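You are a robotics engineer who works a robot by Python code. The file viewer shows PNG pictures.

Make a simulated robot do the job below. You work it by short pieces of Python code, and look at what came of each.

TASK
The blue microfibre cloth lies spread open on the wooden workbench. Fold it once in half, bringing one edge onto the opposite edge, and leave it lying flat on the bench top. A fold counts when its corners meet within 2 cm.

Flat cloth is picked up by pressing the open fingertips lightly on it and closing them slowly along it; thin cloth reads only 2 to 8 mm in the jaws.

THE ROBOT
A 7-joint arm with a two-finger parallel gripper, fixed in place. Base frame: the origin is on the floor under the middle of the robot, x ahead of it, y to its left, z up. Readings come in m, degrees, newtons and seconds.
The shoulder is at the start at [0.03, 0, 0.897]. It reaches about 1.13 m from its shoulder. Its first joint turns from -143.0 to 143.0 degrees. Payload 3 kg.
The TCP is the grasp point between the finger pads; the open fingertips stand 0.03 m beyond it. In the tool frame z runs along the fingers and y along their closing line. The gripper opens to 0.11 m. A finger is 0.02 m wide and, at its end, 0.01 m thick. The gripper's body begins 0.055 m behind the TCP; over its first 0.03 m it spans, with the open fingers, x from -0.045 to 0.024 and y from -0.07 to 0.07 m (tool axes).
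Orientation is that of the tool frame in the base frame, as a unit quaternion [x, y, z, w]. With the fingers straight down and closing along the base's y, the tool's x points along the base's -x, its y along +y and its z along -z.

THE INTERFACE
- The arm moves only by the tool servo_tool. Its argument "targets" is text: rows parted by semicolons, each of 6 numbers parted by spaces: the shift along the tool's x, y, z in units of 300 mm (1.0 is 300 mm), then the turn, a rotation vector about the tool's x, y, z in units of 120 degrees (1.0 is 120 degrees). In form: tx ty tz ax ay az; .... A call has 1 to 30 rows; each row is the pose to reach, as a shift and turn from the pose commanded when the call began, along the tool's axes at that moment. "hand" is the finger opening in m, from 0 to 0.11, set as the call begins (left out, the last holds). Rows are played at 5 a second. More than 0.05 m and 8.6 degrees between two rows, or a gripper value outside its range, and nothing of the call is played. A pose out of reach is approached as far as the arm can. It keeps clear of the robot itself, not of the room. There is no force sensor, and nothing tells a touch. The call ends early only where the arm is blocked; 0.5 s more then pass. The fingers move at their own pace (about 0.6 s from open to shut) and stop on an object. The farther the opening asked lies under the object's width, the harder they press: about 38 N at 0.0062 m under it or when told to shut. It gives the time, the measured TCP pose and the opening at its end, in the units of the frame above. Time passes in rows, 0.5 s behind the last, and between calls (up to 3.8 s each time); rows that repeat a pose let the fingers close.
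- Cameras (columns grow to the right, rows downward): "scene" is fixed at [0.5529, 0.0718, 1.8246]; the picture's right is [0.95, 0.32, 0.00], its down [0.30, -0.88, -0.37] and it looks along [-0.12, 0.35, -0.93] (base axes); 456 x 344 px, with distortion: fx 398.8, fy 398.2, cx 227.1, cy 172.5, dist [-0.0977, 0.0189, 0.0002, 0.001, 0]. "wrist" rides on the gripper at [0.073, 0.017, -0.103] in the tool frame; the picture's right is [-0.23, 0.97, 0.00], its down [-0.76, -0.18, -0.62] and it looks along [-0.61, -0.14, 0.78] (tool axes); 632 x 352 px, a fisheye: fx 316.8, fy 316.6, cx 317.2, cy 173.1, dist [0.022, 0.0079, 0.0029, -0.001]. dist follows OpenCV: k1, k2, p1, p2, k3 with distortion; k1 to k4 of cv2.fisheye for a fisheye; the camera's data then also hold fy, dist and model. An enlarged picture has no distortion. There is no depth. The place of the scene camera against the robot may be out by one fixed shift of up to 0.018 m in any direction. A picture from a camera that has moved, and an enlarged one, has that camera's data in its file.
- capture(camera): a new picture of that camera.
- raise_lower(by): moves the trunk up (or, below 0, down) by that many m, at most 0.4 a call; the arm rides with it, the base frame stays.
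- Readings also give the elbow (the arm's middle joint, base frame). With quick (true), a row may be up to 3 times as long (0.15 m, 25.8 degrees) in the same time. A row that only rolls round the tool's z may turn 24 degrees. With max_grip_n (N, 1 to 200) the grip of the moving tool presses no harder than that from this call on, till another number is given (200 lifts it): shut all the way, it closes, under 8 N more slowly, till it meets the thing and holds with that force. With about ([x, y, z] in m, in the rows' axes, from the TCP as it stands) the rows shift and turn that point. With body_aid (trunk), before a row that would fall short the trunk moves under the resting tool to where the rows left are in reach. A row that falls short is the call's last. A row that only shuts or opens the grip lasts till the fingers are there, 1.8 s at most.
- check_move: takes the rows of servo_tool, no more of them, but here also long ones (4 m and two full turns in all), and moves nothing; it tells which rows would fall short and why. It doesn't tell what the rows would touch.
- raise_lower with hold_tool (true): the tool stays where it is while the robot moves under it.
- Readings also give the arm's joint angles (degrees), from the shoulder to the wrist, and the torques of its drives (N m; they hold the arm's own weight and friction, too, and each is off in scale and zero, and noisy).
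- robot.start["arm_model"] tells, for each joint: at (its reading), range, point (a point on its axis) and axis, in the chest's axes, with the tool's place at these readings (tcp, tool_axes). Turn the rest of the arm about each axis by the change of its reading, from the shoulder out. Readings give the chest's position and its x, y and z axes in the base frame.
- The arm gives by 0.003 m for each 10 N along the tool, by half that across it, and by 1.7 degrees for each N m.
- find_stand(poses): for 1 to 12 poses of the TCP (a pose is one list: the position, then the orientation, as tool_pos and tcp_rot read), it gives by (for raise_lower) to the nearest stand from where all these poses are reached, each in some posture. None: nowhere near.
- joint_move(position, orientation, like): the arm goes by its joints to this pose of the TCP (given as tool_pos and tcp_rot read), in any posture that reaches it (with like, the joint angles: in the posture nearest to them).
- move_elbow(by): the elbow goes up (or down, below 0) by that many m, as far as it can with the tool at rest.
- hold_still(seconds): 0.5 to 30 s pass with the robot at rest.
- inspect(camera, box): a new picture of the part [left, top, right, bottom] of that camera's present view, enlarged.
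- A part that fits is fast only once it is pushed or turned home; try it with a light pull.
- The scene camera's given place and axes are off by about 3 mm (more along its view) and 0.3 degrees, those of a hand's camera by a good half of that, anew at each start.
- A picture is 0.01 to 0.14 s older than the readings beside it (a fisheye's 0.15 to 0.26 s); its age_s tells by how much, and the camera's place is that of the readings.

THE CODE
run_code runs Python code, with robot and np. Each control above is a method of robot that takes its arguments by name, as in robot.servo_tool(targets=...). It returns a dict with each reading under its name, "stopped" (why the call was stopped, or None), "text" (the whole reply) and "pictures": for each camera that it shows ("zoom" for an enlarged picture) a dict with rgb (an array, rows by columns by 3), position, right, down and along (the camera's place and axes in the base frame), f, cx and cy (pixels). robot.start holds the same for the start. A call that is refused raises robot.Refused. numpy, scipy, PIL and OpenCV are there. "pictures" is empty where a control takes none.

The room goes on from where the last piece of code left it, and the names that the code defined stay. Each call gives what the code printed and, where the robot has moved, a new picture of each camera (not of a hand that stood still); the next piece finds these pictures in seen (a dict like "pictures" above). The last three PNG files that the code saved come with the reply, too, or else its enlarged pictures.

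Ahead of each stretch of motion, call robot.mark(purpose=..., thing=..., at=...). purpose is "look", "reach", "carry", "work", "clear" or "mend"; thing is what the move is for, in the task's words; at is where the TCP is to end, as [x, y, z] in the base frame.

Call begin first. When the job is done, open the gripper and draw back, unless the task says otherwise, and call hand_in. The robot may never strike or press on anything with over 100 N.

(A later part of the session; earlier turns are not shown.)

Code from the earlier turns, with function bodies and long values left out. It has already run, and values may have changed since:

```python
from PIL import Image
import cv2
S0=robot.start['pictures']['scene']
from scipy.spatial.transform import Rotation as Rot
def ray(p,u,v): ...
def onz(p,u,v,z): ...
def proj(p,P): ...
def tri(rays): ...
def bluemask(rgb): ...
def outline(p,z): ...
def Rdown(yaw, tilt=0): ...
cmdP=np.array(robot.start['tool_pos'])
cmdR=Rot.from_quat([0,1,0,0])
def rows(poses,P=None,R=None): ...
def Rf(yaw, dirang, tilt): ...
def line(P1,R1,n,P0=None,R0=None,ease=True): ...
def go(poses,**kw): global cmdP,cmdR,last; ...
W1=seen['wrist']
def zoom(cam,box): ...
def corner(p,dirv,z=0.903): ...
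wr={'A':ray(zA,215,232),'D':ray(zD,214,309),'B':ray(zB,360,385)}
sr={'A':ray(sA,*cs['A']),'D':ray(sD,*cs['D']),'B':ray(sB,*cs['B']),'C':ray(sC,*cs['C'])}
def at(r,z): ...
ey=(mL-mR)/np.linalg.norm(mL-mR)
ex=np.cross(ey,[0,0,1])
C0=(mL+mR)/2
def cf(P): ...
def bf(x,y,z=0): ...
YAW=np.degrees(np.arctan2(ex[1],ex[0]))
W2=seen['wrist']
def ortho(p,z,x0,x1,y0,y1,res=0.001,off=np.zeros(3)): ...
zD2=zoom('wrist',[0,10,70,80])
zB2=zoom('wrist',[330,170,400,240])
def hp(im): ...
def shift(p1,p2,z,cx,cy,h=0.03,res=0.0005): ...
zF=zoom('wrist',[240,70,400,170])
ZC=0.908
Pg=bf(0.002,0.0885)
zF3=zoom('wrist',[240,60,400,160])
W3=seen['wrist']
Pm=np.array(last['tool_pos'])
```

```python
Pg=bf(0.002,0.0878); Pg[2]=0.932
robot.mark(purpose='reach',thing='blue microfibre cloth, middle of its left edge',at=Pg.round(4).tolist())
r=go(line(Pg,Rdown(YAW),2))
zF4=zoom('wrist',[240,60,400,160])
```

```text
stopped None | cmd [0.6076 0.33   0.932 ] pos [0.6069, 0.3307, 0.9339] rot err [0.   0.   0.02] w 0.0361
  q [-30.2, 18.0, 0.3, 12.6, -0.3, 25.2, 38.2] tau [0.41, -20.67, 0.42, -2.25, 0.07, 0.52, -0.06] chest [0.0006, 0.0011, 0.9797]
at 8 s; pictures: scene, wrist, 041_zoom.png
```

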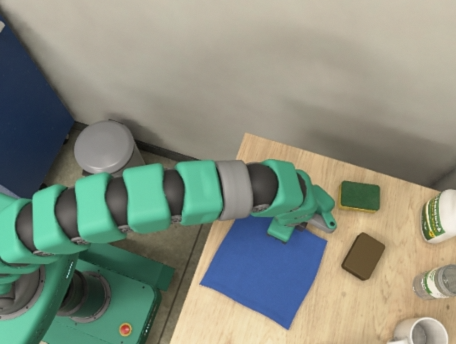

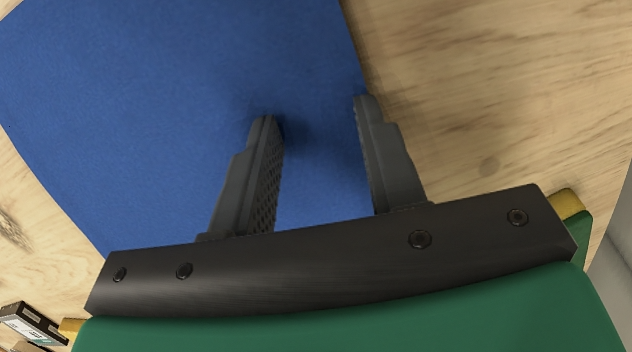

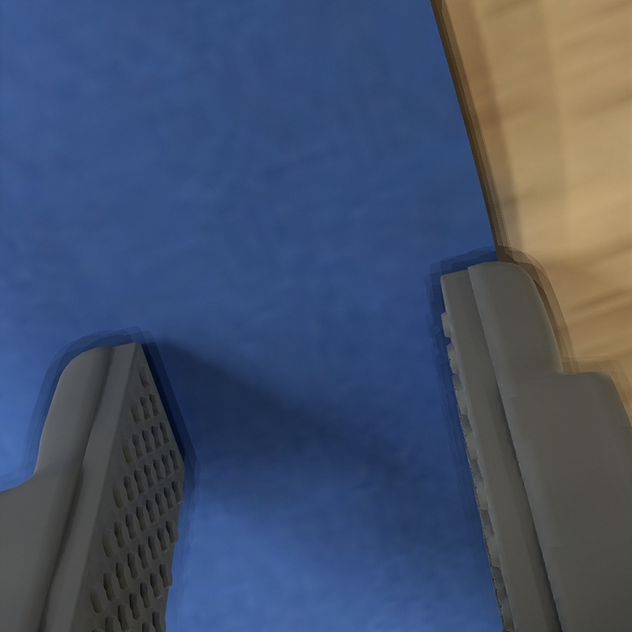

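```python
robot.mark(purpose='work',thing='blue microfibre cloth: pinch its left edge',at=Pg.round(4).tolist())
r=go([(cmdP,cmdR)]*5,hand=0.0,max_grip_n=7)
zF5=zoom('wrist',[220,40,420,220]); sz5=zoom('scene',[180,180,350,344])
```

```text
stopped None | cmd [0.6076 0.33   0.932 ] pos [0.6068, 0.3302, 0.9343] rot err [0.14 0.33 0.02] w 0.0058
  q [-30.1, 18.0, 0.3, 12.5, -0.2, 25.3, 38.1] tau [0.86, -17.49, 0.88, 0.52, 0.06, -0.16, -0.03] chest [0.0005, 0.0011, 0.9797]
at 11 s; pictures: scene, wrist, 044_zoom.png, 045_zoom.png
```

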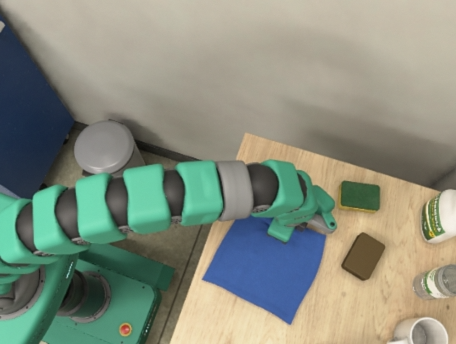

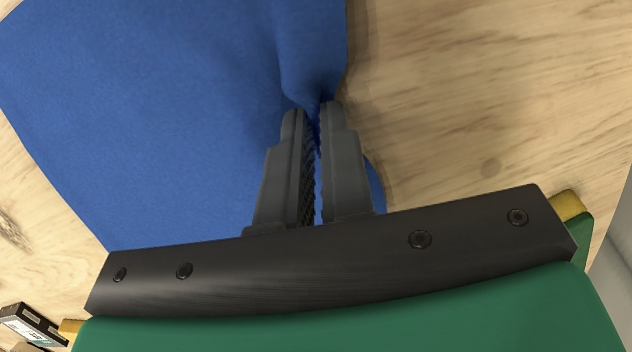

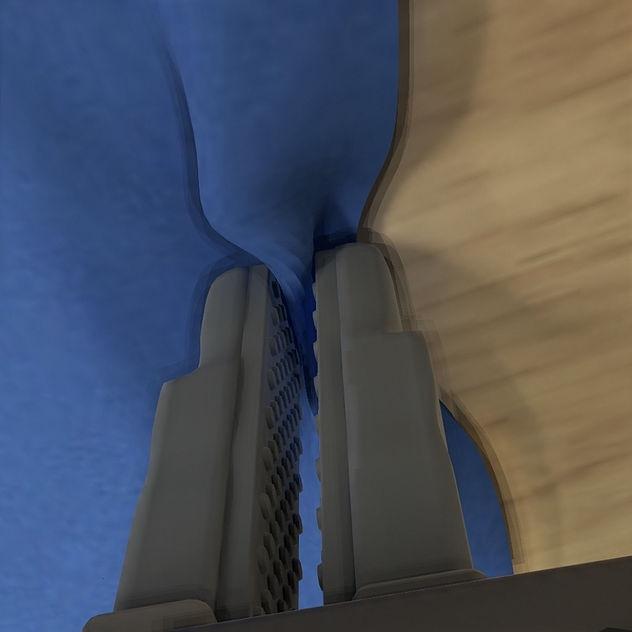

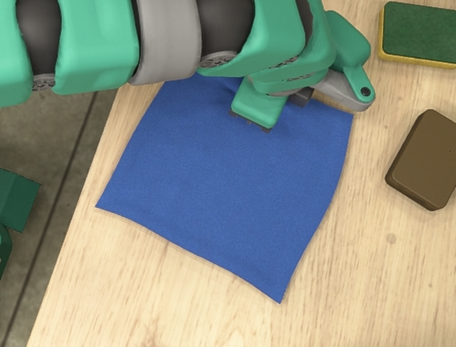

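```python
ZT=0.901; ZC=0.904
# scene offset anew from the wrist's corners at the true height
wc={k:at(wr[k],ZC) for k in wr}
from scipy.optimize import least_squares
def res(o): return np.concatenate([(at((sr[k][0]+o,sr[k][1]),ZC)-wc[k])[:2] for k in wr])
s=least_squares(res,np.zeros(3)); OFF=s.x; print(OFF,res(OFF).round(4))
def sc(p,u,v,z=None):
    o,d=ray(p,u,v); return cf(at((o+OFF,d),ZC if z is None else z))
print('start',{k:cf(at((sr[k][0]+OFF,sr[k][1]),ZC))[:2].round(4) for k in sr})
print('now D',sc(sz5,95,207),'C',sc(sz5,280,304))
DIR=YAW-90
def tip(x,y,h,tilt):
    R=Rf(YAW,DIR,tilt); T=bf(x,y); T[2]=ZC+h
    return (T-R.apply([0,0,.03]),R)
poses=[]
for s_ in (0.08,0.2,0.35,0.5,0.65,0.8,0.92,1.0):
    ph=np.radians(90*s_)
    poses.append(tip(0.002,0.008+0.080*np.cos(ph),0.088*np.sin(ph),28*s_**1.3))
print(robot.check_move(targets=rows(poses))['text'])
robot.mark(purpose='work',thing='blue microfibre cloth: fold the left edge onto the right edge',at=tip(0.002,-0.08,0.025,55)[0].round(4).tolist())
r=go(poses,hand=0.0,max_grip_n=20)
sz6=zoom('scene',[180,180,350,344])
```

```text
[ 0.01026691 -0.00219548  0.02650352] [-0.0003 -0.0001  0.0004 -0.0002 -0.0001  0.0003]
start {'A': array([-0.1058,  0.1088]), 'D': array([-0.1055, -0.12  ]), 'B': array([0.1207, 0.1104]), 'C': array([ 0.1205, -0.1183])}
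now D [-0.10514232 -0.10887986 -0.011     ] C [ 0.12073612 -0.10664853 -0.011     ]
every row is in reach
stopped None | cmd [0.5937 0.2372 1.0185] pos [0.5923, 0.238, 1.0192] rot err [ 0.1  -0.07 -0.26] w 0.0044
  q [-28.7, 10.5, 15.6, 19.4, 0.5, 19.2, 17.3] tau [-0.45, -18.66, -3.94, -3.21, 1.15, -0.27, 0.01] chest [-0.0002, 0.0002, 0.9798]
at 13 s; pictures: scene, wrist, 049_zoom.png
```

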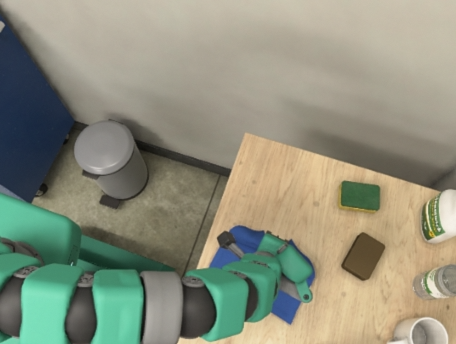

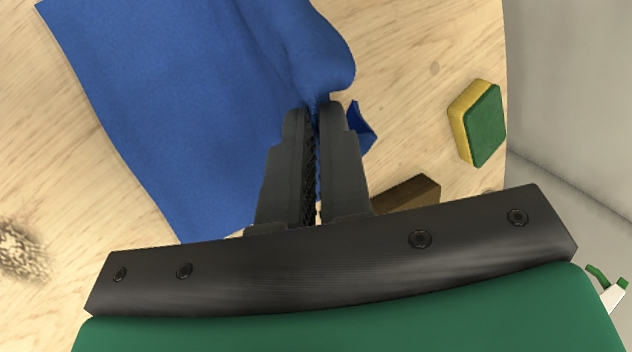

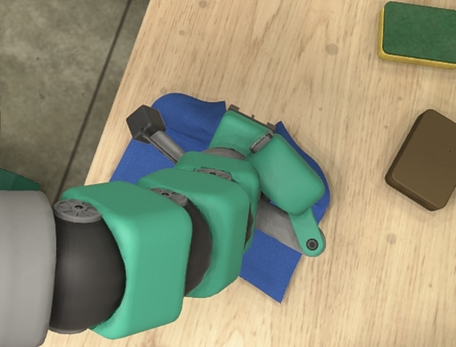

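```python
za=zoom('wrist',[190,0,420,230]); zb=zoom('scene',[205,215,325,305])
Image.fromarray(za['rgb']).save('a.png'); Image.fromarray(zb['rgb']).resize((1140,868),Image.LANCZOS).save('b.png')
print(cf(onz(seen['wrist'],35,3,ZC)))
```

```text
[-0.11003317 -0.10545489 -0.011     ]
at 13 s; pictures: a.png, b.png
```

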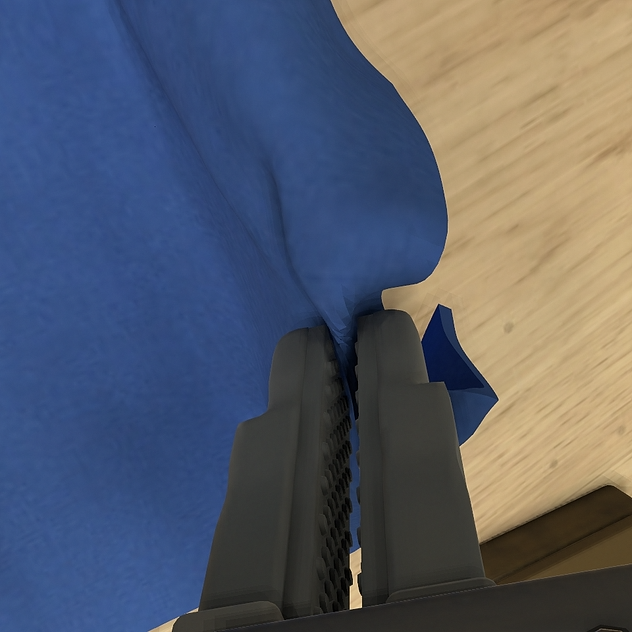

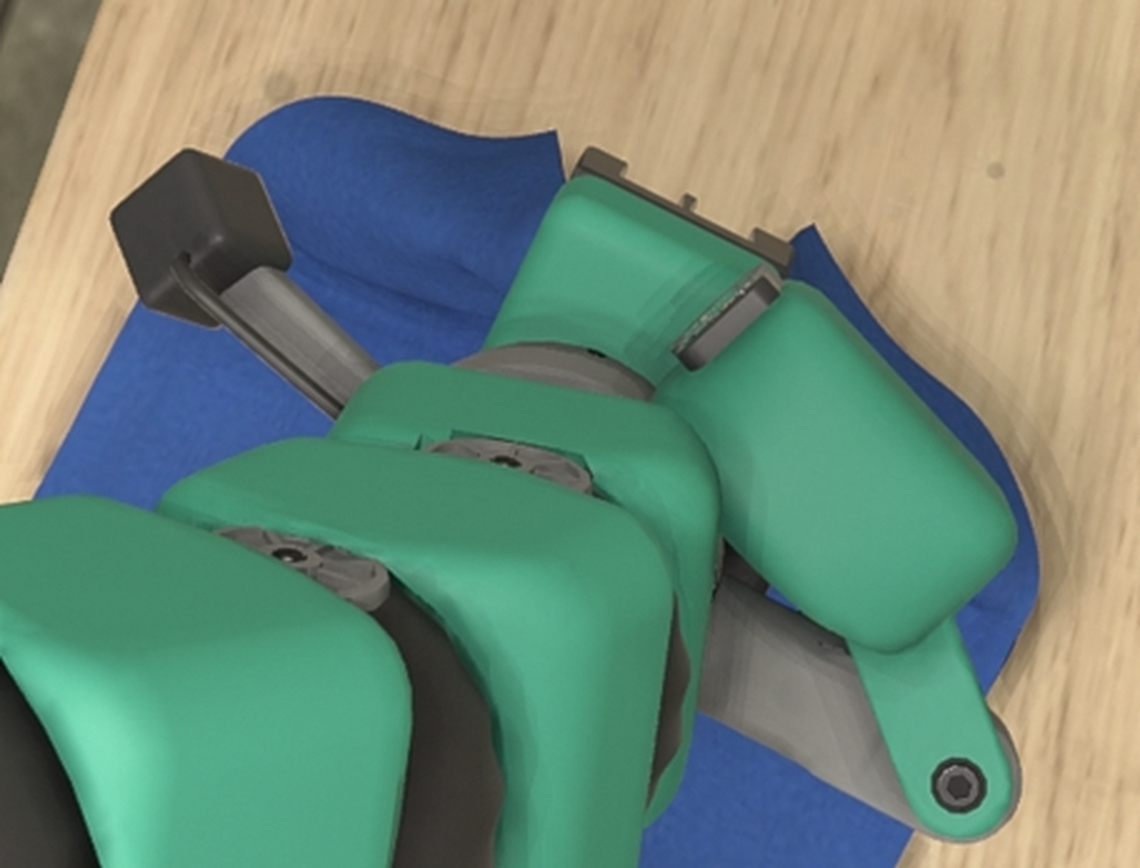

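```python
def sray(p,u,v): o,d=ray(p,u,v); return o+OFF,d
P,e=tri([ray(za,441,306),sray(zb,815/2.5,226/2.5)]); print(cf(P),P[2]-ZT,e)
for h in (0.003,.01,.02,.03): print(h,'A',sc(zb,556/2.5,130/2.5,ZT+h).round(4),'B',sc(zb,815/2.5,226/2.5,ZT+h).round(4),cf(onz(za,441,306,ZT+h)).round(4))
```

```text
[0.04029294 0.0718237  0.00433468] 0.018334675976456327 [np.float64(5.340418710041009e-05), np.float64(5.3404187100378104e-05)]
0.003 A [-0.0286  0.0681 -0.011 ] B [ 0.041   0.0759 -0.011 ] [ 0.0488  0.0803 -0.011 ]
0.01 A [-0.0284  0.0663 -0.004 ] B [ 0.0407  0.074  -0.004 ] [ 0.0449  0.0765 -0.004 ]
0.02 A [-0.0282  0.0637  0.006 ] B [0.0402 0.0713 0.006 ] [0.0393 0.071  0.006 ]
0.03 A [-0.0279  0.0612  0.016 ] B [0.0398 0.0687 0.016 ] [0.0338 0.0655 0.016 ]
at 13 s; pictures: none, as the robot has not moved
```

```python
poses=[tip(0.002,y,h,t) for y,h,t in [(0.002,0.087,29),(-0.010,0.080,32),(-0.022,0.068,35),(-0.032,0.054,38),(-0.039,0.040,40),(-0.043,0.028,42),(-0.045,0.022,42)]]
print(robot.check_move(targets=rows(poses))['text'])
robot.mark(purpose='work',thing='blue microfibre cloth: lay the middle of the left edge over',at=poses[-1][0].round(4).tolist())
r=go(poses)
za=zoom('wrist',[190,0,420,230]); zb=zoom('scene',[205,215,325,305])
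```

```text
every row is in reach
stopped None | cmd [0.585  0.1788 0.9483] pos [0.5869, 0.1791, 0.9485] rot err [-0.13  0.25 -0.13] w 0.0044
  q [-24.4, 10.6, 27.9, 22.1, -4.0, 15.7, -0.6] tau [-0.44, -18.19, -4.98, -1.98, 1.4, 0.08, -0.06] chest [-0.0001, 0.0002, 0.9798]
at 15 s; pictures: scene, wrist, 055_zoom.png, 056_zoom.png
```

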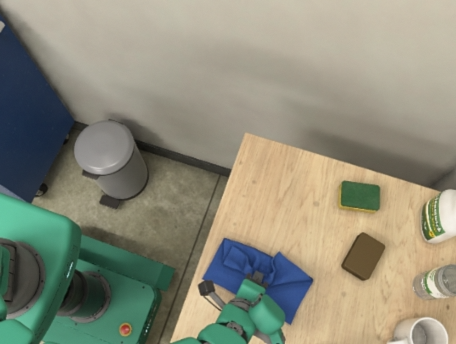

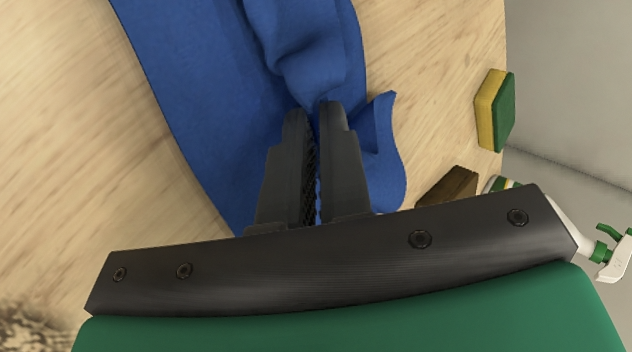

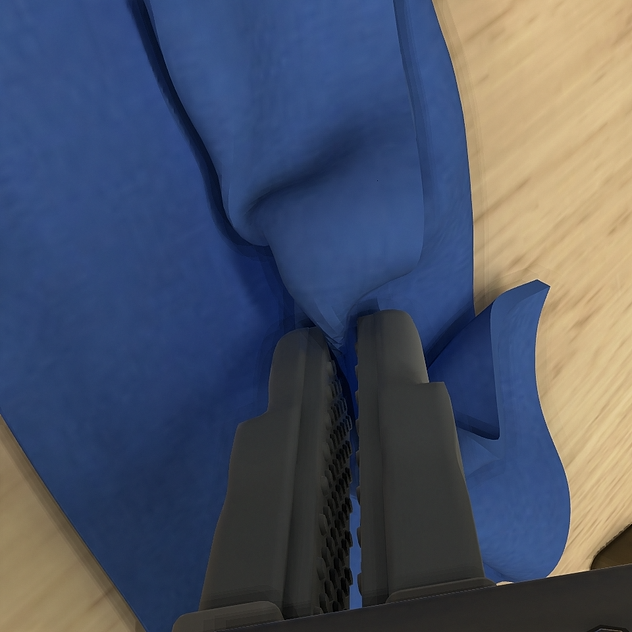

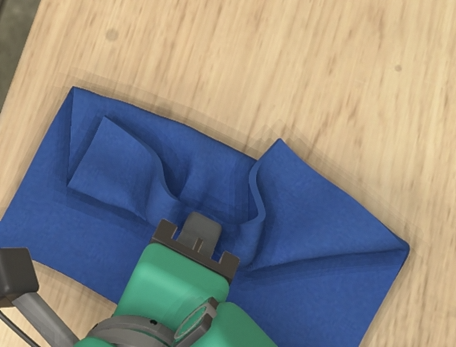

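```python
def orthoc(p,h=0.01,x0=-.15,x1=.16,y0=-.16,y1=.12,res=0.0003,off=None,grid=True):
    xs=np.arange(x0,x1,res); ys=np.arange(y1,y0,-res)
    X,Y=np.meshgrid(xs,ys); P=C0+X.ravel()[:,None]*ex+Y.ravel()[:,None]*ey; P[:,2]=ZT+h
    P=P-(OFF if off is None else off)
    uv=proj(p,P).reshape(*X.shape,2).astype(np.float32)
    im=cv2.remap(p['rgb'],uv[...,0],uv[...,1],cv2.INTER_CUBIC)
    im=np.clip((im/255.)**0.8*255,0,255).astype(np.uint8)
    if grid:
        for x in np.arange(np.ceil(x0/.02)*.02,x1,.02):
            cv2.putText(im,'%d'%round(x*100),(int((x-x0)/res)-8,14),0,.45,(0,0,0),1)
            for y in np.arange(np.ceil(y0/.02)*.02,y1,.02):
                cv2.circle(im,(int(round((x-x0)/res)),int(round((y1-y)/res))),1,(255,60,60),-1)
        for y in np.arange(np.ceil(y0/.02)*.02,y1,.02): cv2.putText(im,'%d'%round(y*100),(2,int((y1-y)/res)+4),0,.45,(0,0,0),1)
    return im
Image.fromarray(orthoc(zb)).save('a.png')
z1=zoom('scene',[210,228,286,285]); z2=zoom('scene',[250,240,326,297])
def big(p,k=2.5,g=0.7): return Image.fromarray(((p['rgb']/255.)**g*255).astype(np.uint8)).resize((int(p['rgb'].shape[1]*k),int(p['rgb'].shape[0]*k)),Image.LANCZOS)
big(z1).save('b.png'); big(z2).save('c.png')
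```

```text
at 15 s; pictures: a.png, b.png, c.png
```

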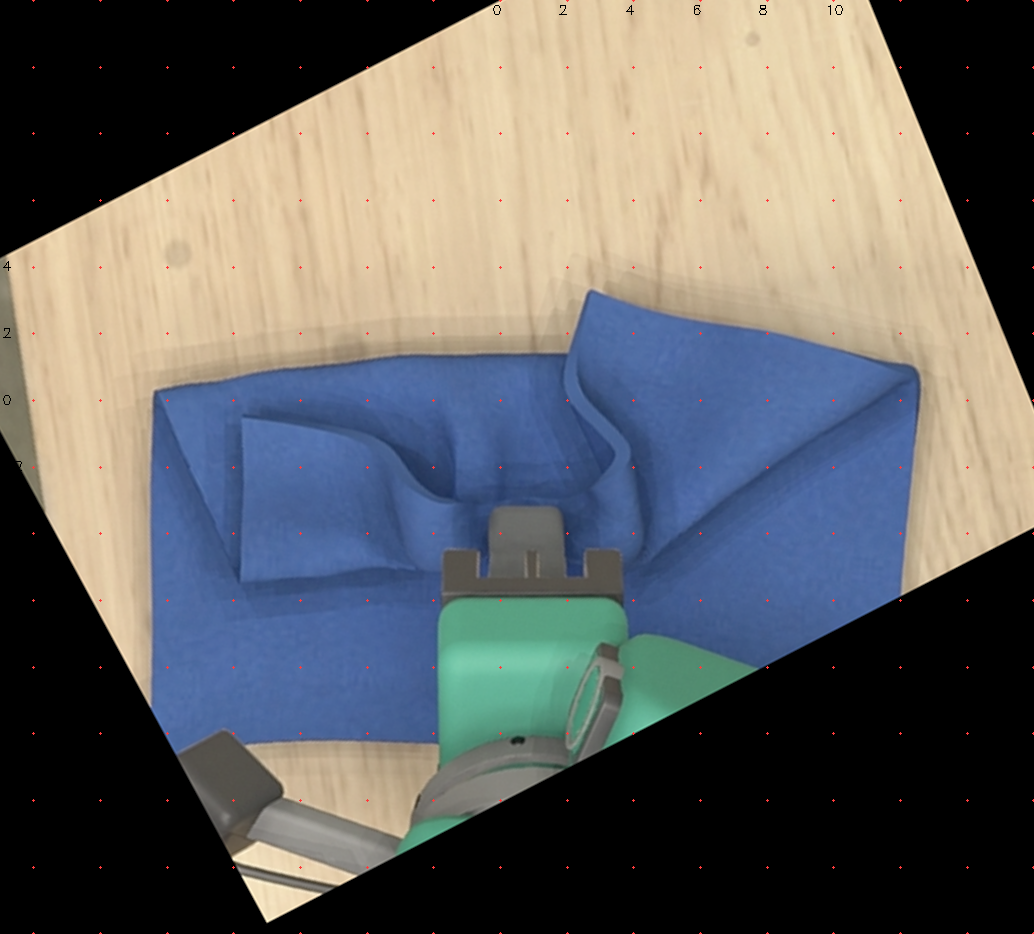

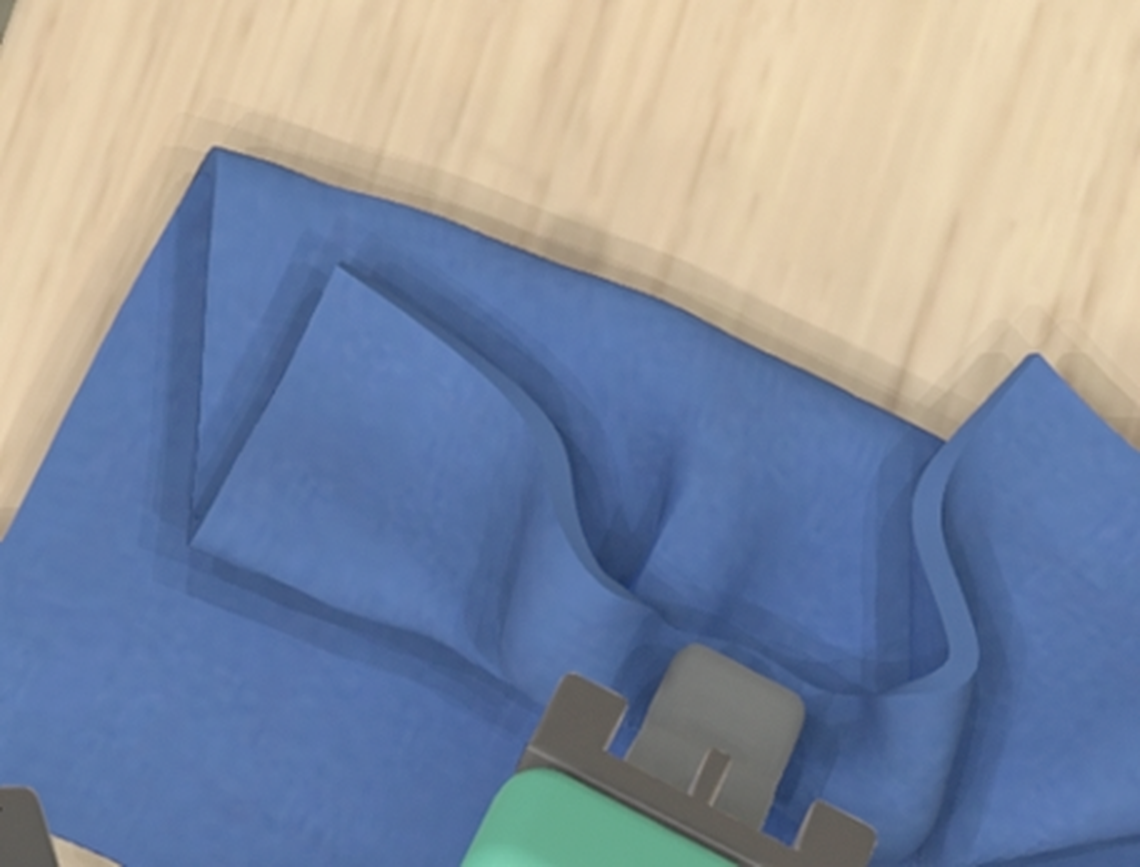

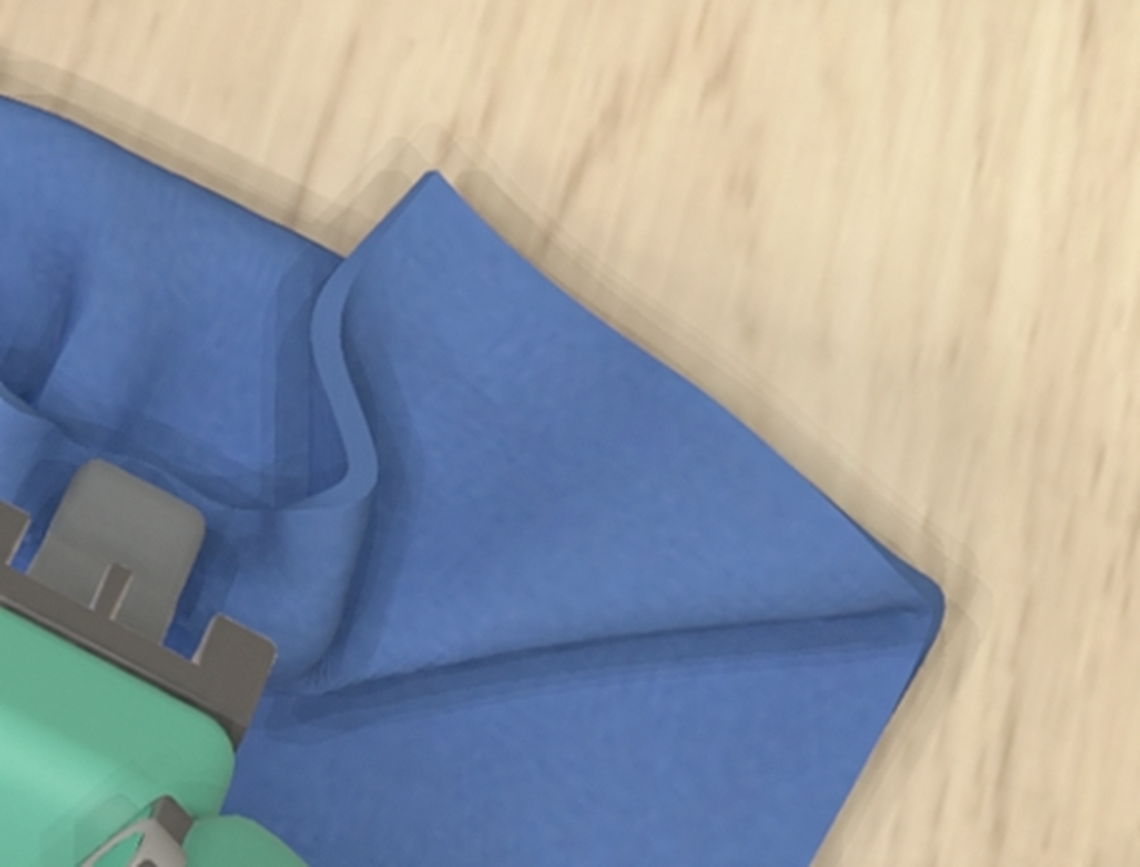

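```python
print([onz(W2,*q,ZT).round(3) for q in [(15,295),(60,325),(5,265)]],[onz(W1,*q,ZT).round(3) for q in [(48,218),(83,252)]])
poses=[tip(0.003,y,h,t) for y,h,t in [(-0.048,0.025,45),(-0.054,0.029,49),(-0.060,0.031,53),(-0.064,0.032,56),(-0.066,0.032,57)]]
c=robot.check_move(targets=rows(poses))['text']; print(c)
if 'every row' in c:
    robot.mark(purpose='work',thing='blue microfibre cloth: draw the left edge on toward the right edge',at=poses[-1][0].round(4).tolist())
    r=go(poses)
    za=zoom('wrist',[150,0,420,270]); zb=zoom('scene',[195,225,325,330])
    Image.fromarray(orthoc(zb)).save('a.png'); big(za,1.5).save('b.png')
```

```text
[array([ 0.742, -0.39 ,  0.901]), array([ 0.86 , -0.372,  0.901]), array([ 0.663, -0.26 ,  0.901])] [array([ 0.561, -0.197,  0.901]), array([ 0.662, -0.2  ,  0.901])]
every row is in reach
stopped None | cmd [0.5822 0.1529 0.9523] pos [0.5824, 0.1516, 0.953] rot err [-0.13 -0.21 -0.23] w 0.0044
  q [-21.1, 10.8, 34.7, 21.9, 2.5, 17.3, -16.9] tau [-0.45, -16.66, -5.34, -1.18, 1.65, 0.47, -0.04] chest [-0.0002, 0.0002, 0.9797]
at 17 s; pictures: scene, wrist, a.png, b.png
```

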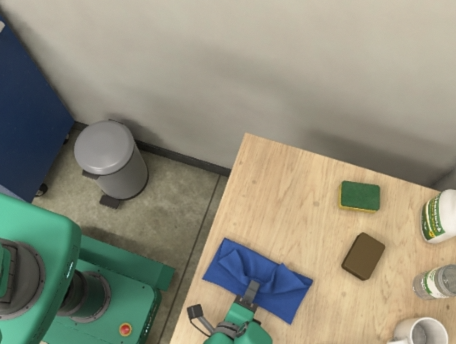

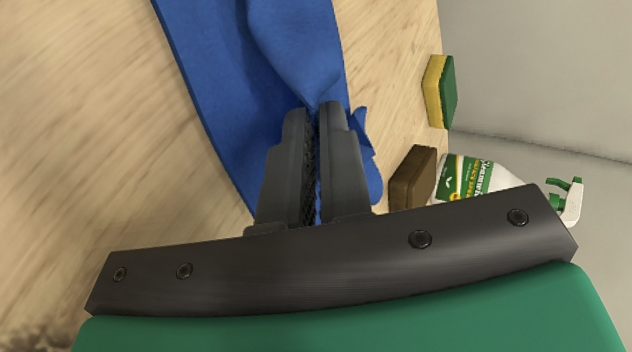

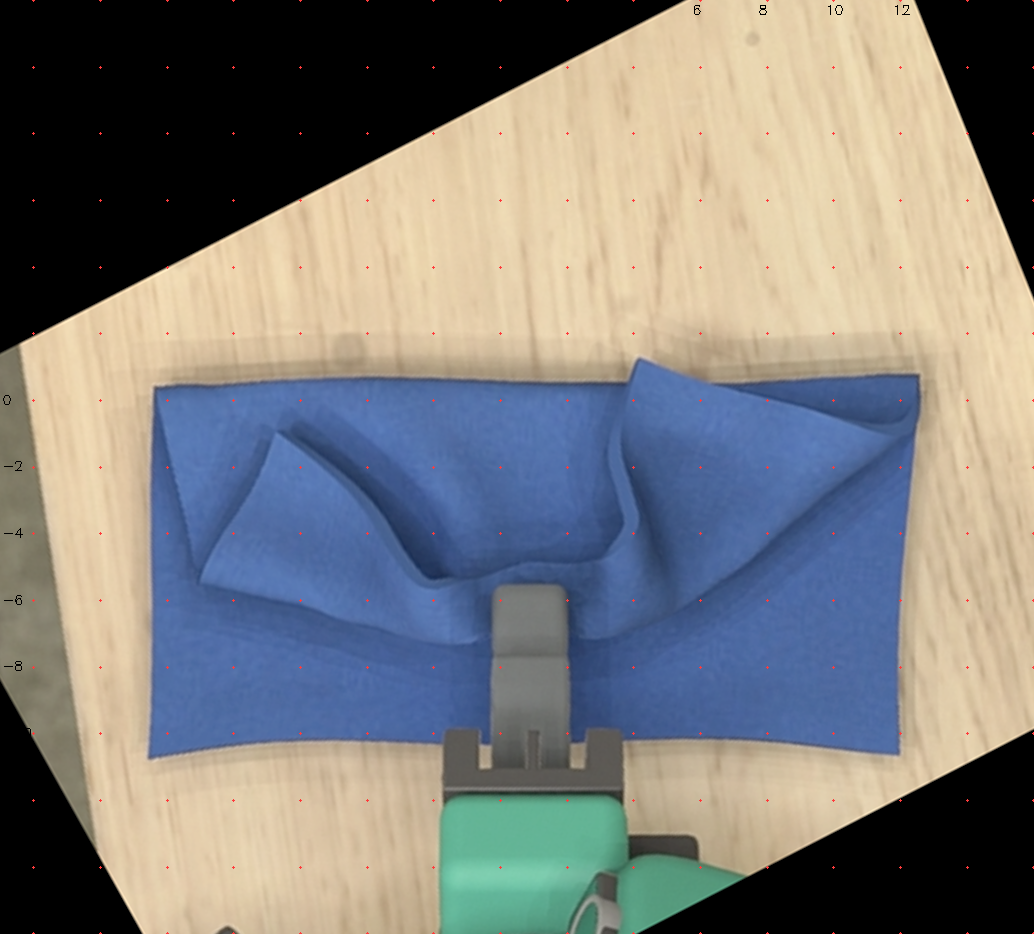

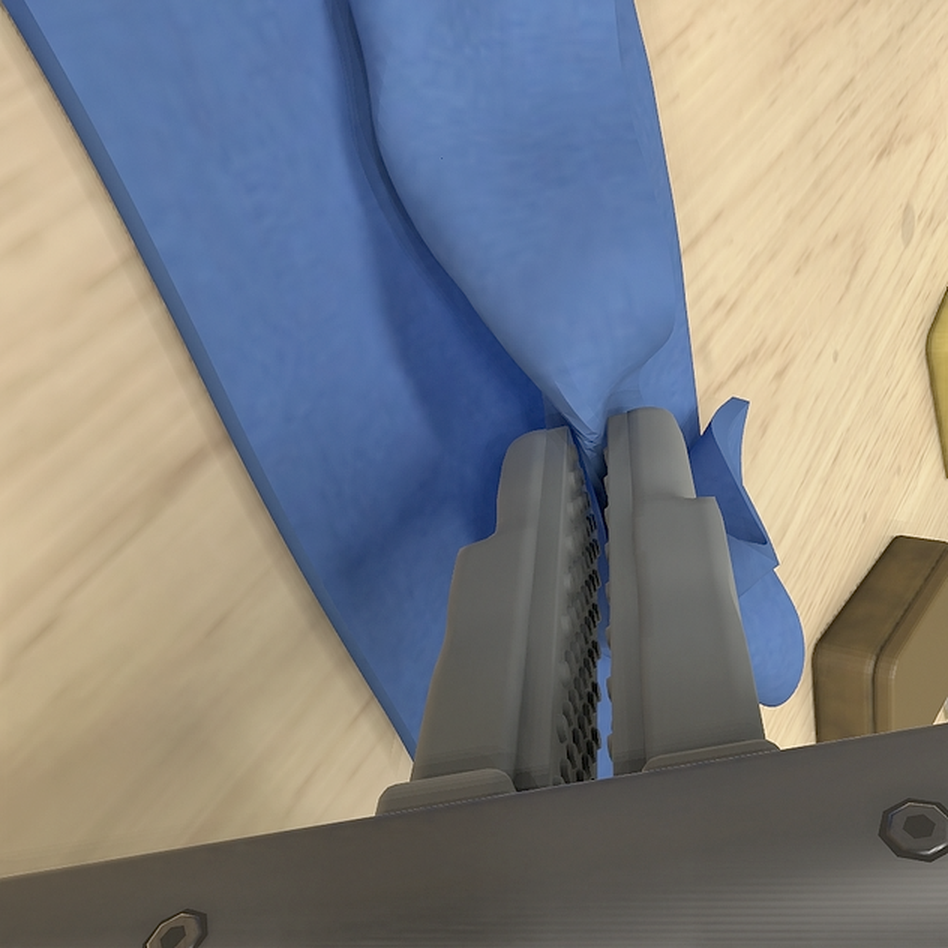

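```python
ty=cmdR.apply([0,1,0]); print(ty)
poses=[(cmdP+ty*k,cmdR) for k in (0.010,0.018,0.020)]
c=robot.check_move(targets=rows(poses))['text']; print(c)
if 'every row' in c:
    robot.mark(purpose='clear',thing='blue microfibre cloth: let go of the edge',at=poses[-1][0].round(4).tolist())
    r=go(poses,hand=0.056)
    za=zoom('wrist',[150,0,420,270]); zb=zoom('scene',[195,225,325,330])
    Image.fromarray(orthoc(zb)).save('a.png'); big(za,1.5).save('b.png')
```

```text
[0.0805529  0.53864915 0.83867057]
every row is in reach
stopped None | cmd [0.5838 0.1637 0.9691] pos [0.5836, 0.1633, 0.9715] rot err [0.15 0.12 0.09] w 0.0561
  q [-17.7, 11.2, 29.9, 22.7, 12.2, 17.2, -19.6] tau [0.05, -17.14, -4.17, -1.78, 1.54, 0.34, -0.1] chest [-0.0002, 0.0002, 0.9796]
at 20 s; pictures: scene, wrist, a.png, b.png
```

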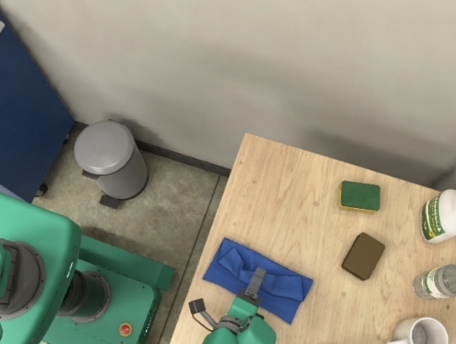

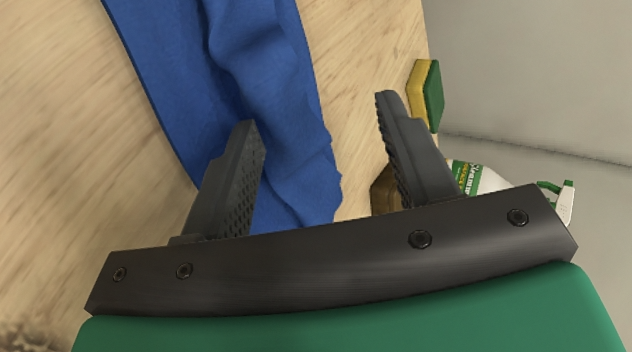

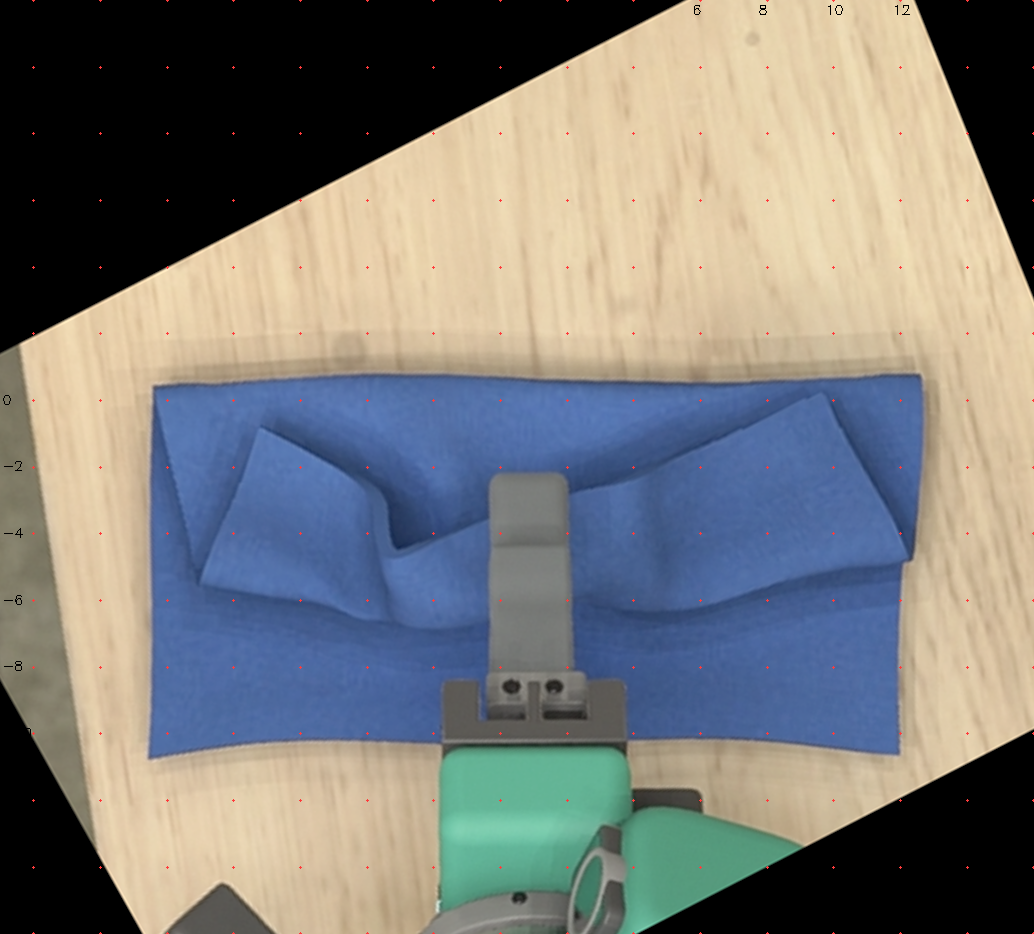

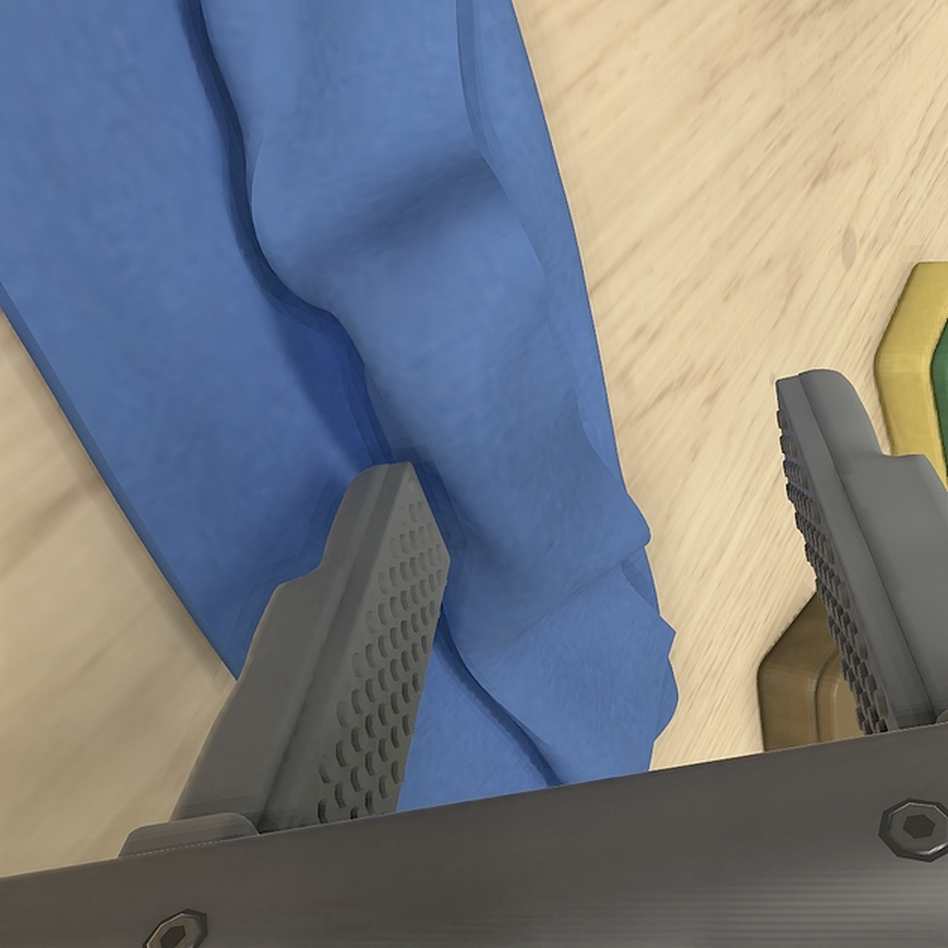

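```python
Wn=seen['wrist']
zc=zoom('wrist',[170,0,370,130]); zd=zoom('wrist',[240,110,370,235])
def o2ray(u,v,h=0.01,x0=-.15,y1=.12,res=.0003):
    P=bf(x0+u*res,y1-v*res); P[2]=ZT+h; o=S0['position']+OFF; d=P-o; return o,d/np.linalg.norm(d)
pts={'Acorner':(261,428),'e1':(320,455),'e2':(380,490),'e3':(395,549),'e4':(470,522),'e5':(600,485),'e6':(650,473),'e7':(740,432),'Bcorner':(825,393),'fold0':(350,374),'fold1':(500,378),'fold2':(700,383),'foldE':(921,376),'hA':(300,598),'hB':(700,607),'hBend':(910,560)}
def overlay(p,pts,k=2,hs=(0.0,.005,.01,.015,.02,.025,.03)):
    im=np.array(big(p,k))
    for n,q in pts.items():
        uv=proj(p,np.array([at(o2ray(*q),ZT+h) for h in hs]))*k
        for i,(u,v) in enumerate(uv):
            if abs(u)<5000 and abs(v)<5000: cv2.circle(im,(int(u),int(v)),4 if i%2==0 else 2,(255,0,0) if i else (255,255,0),-1)
        cv2.putText(im,n,(int(uv[-1,0])+6,int(uv[-1,1])),0,.6,(0,0,0),2)
    return Image.fromarray(im)
overlay(zc,pts).save('a.png'); overlay(zd,pts).save('b.png')
print(cf(Wn['position']))
big(zoom('scene',[205,230,320,316]),2.6).save('c.png')
```

```text
[-0.06892476 -0.15621298  0.1254    ]
at 20 s; pictures: a.png, b.png, c.png
```

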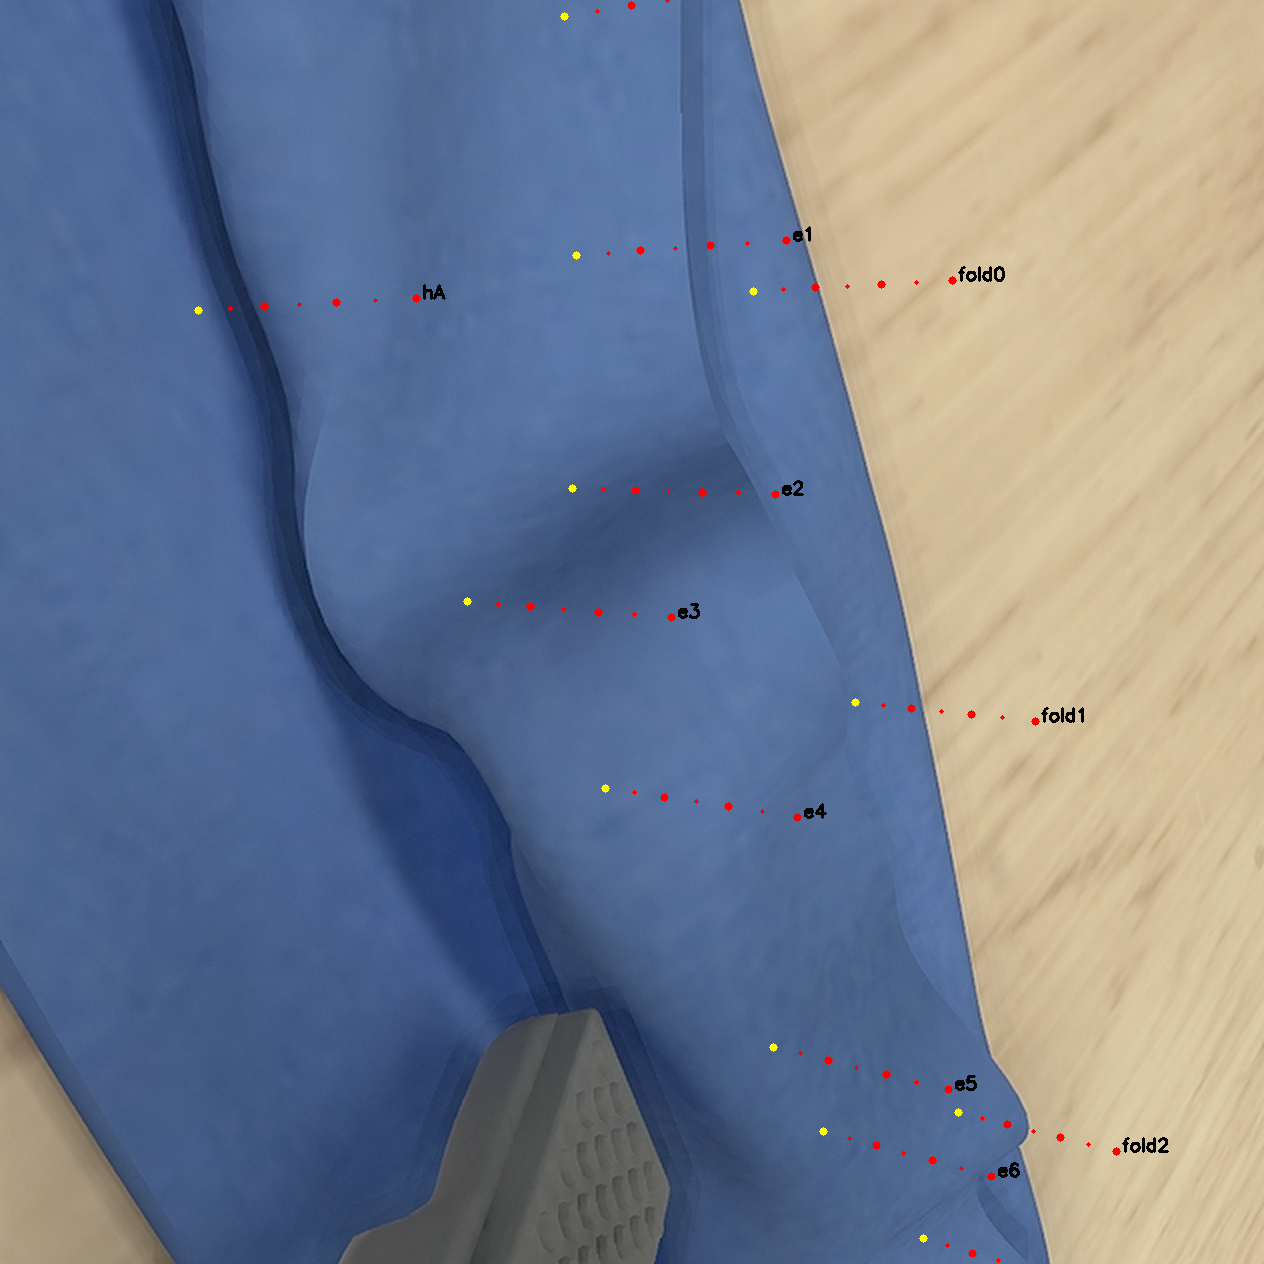

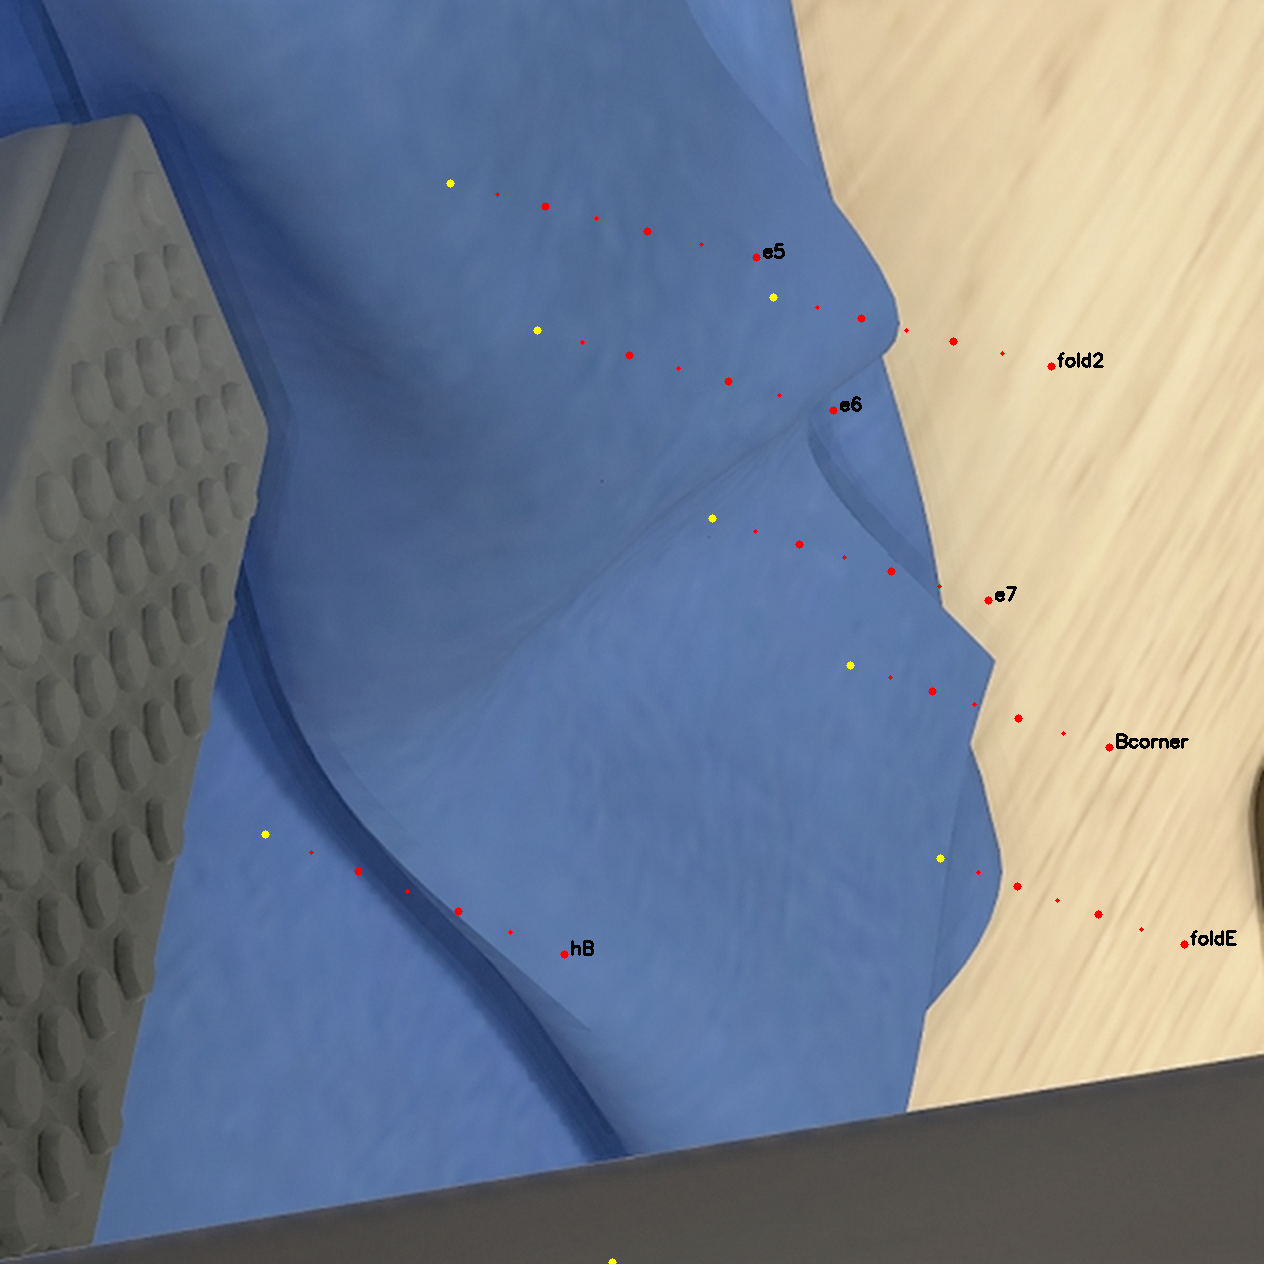

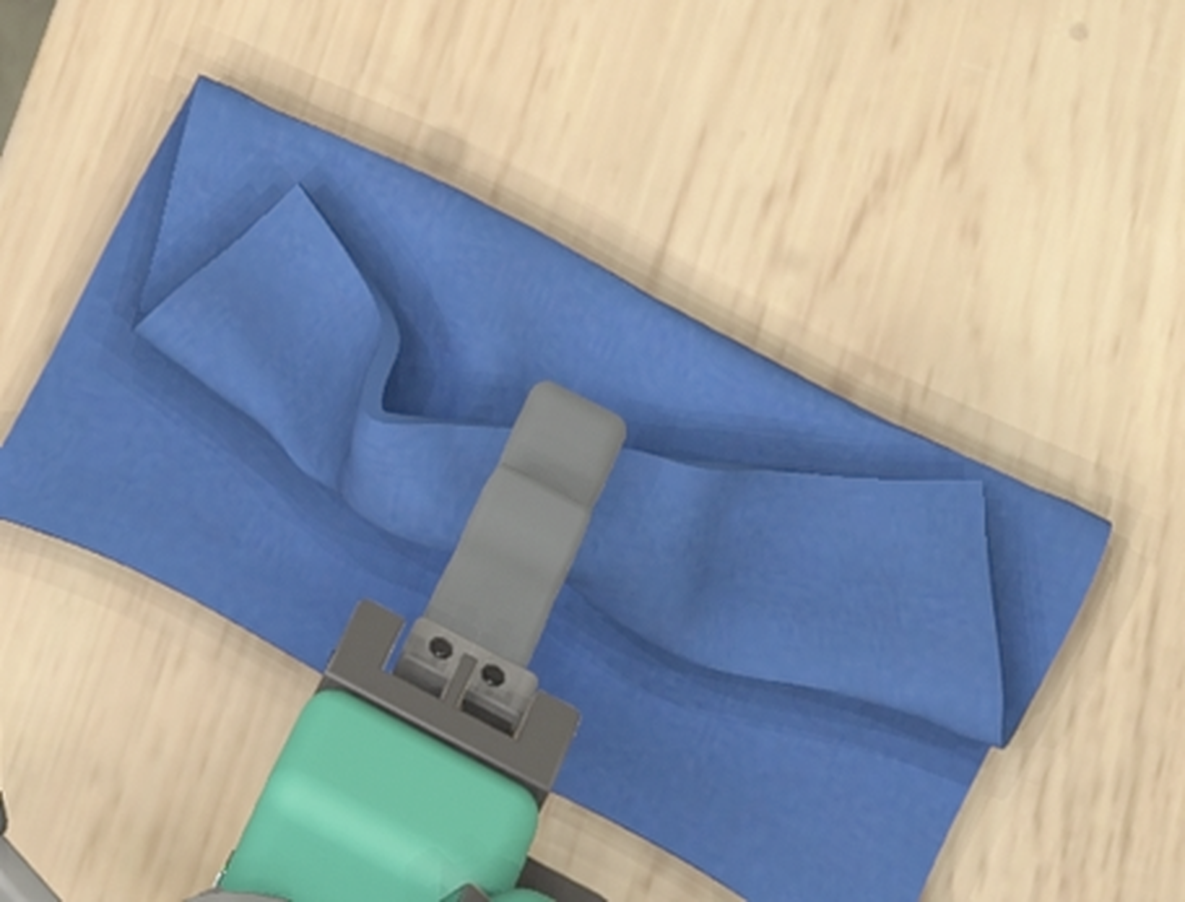

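```python
from scipy.interpolate import PchipInterpolator
def tp(x,y,h,tilt,dyaw):
    R=Rf(YAW+dyaw,DIR,tilt); T=bf(x,y); T[2]=ZC+h
    return (T-R.apply([0,0,.03]),R)
def curtip():
    T=cmdP+cmdR.apply([0,0,.03]); c=cf(T); return c[0],c[1],T[2]-ZC
def spline(ts,wps,f=None):
    f=f or tp
    S=PchipInterpolator(ts,np.array(wps,float),axis=0)
    return [f(*S(t)) for t in range(1,int(ts[-1])+1)]
def steps(poses):
    P=[(cmdP,cmdR)]+poses
    return max(np.linalg.norm(a[0]-b[0]) for a,b in zip(P,P[1:])),max(np.degrees((a[1].inv()*b[1]).magnitude()) for a,b in zip(P,P[1:]))
x,y,h=curtip(); print(x,y,h)
poses=spline([0,2,5,8,12,16],[(x,y,h,57,0),(.003,-.072,.062,54,-2),(.004,-.072,.092,41,-18),(.005,-.045,.097,27,-38),(.007,-.005,.078,10,-66),(.008,.010,.052,0,-90)])
print(steps(poses))
c=robot.check_move(targets=rows(poses))['text']; print(c)
if 'every row' in c and steps(poses)[1]<8.6:
    robot.mark(purpose='mend',thing='blue microfibre cloth: get behind its turned-back edge strip',at=poses[-1][0].round(4).tolist())
    r=go(poses)
```

```text
0.002999999999999989 -0.055107219299699466 0.04877341135890856
(np.float64(0.014286375192055703), np.float64(8.514992193143172))
every row is in reach
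stopped None | cmd [0.6021 0.2522 0.986 ] pos [0.6027, 0.2522, 0.9879] rot err [ 0.07 -0.09 -0.25] w 0.0561
  q [-1.2, 14.3, -16.6, 13.2, 24.0, 26.7, 119.6] tau [0.46, -20.96, 6.89, -3.85, -0.17, -0.15, -0.08] chest [-0.0001, 0.0003, 0.9797]
at 24 s; pictures: scene, wrist
```

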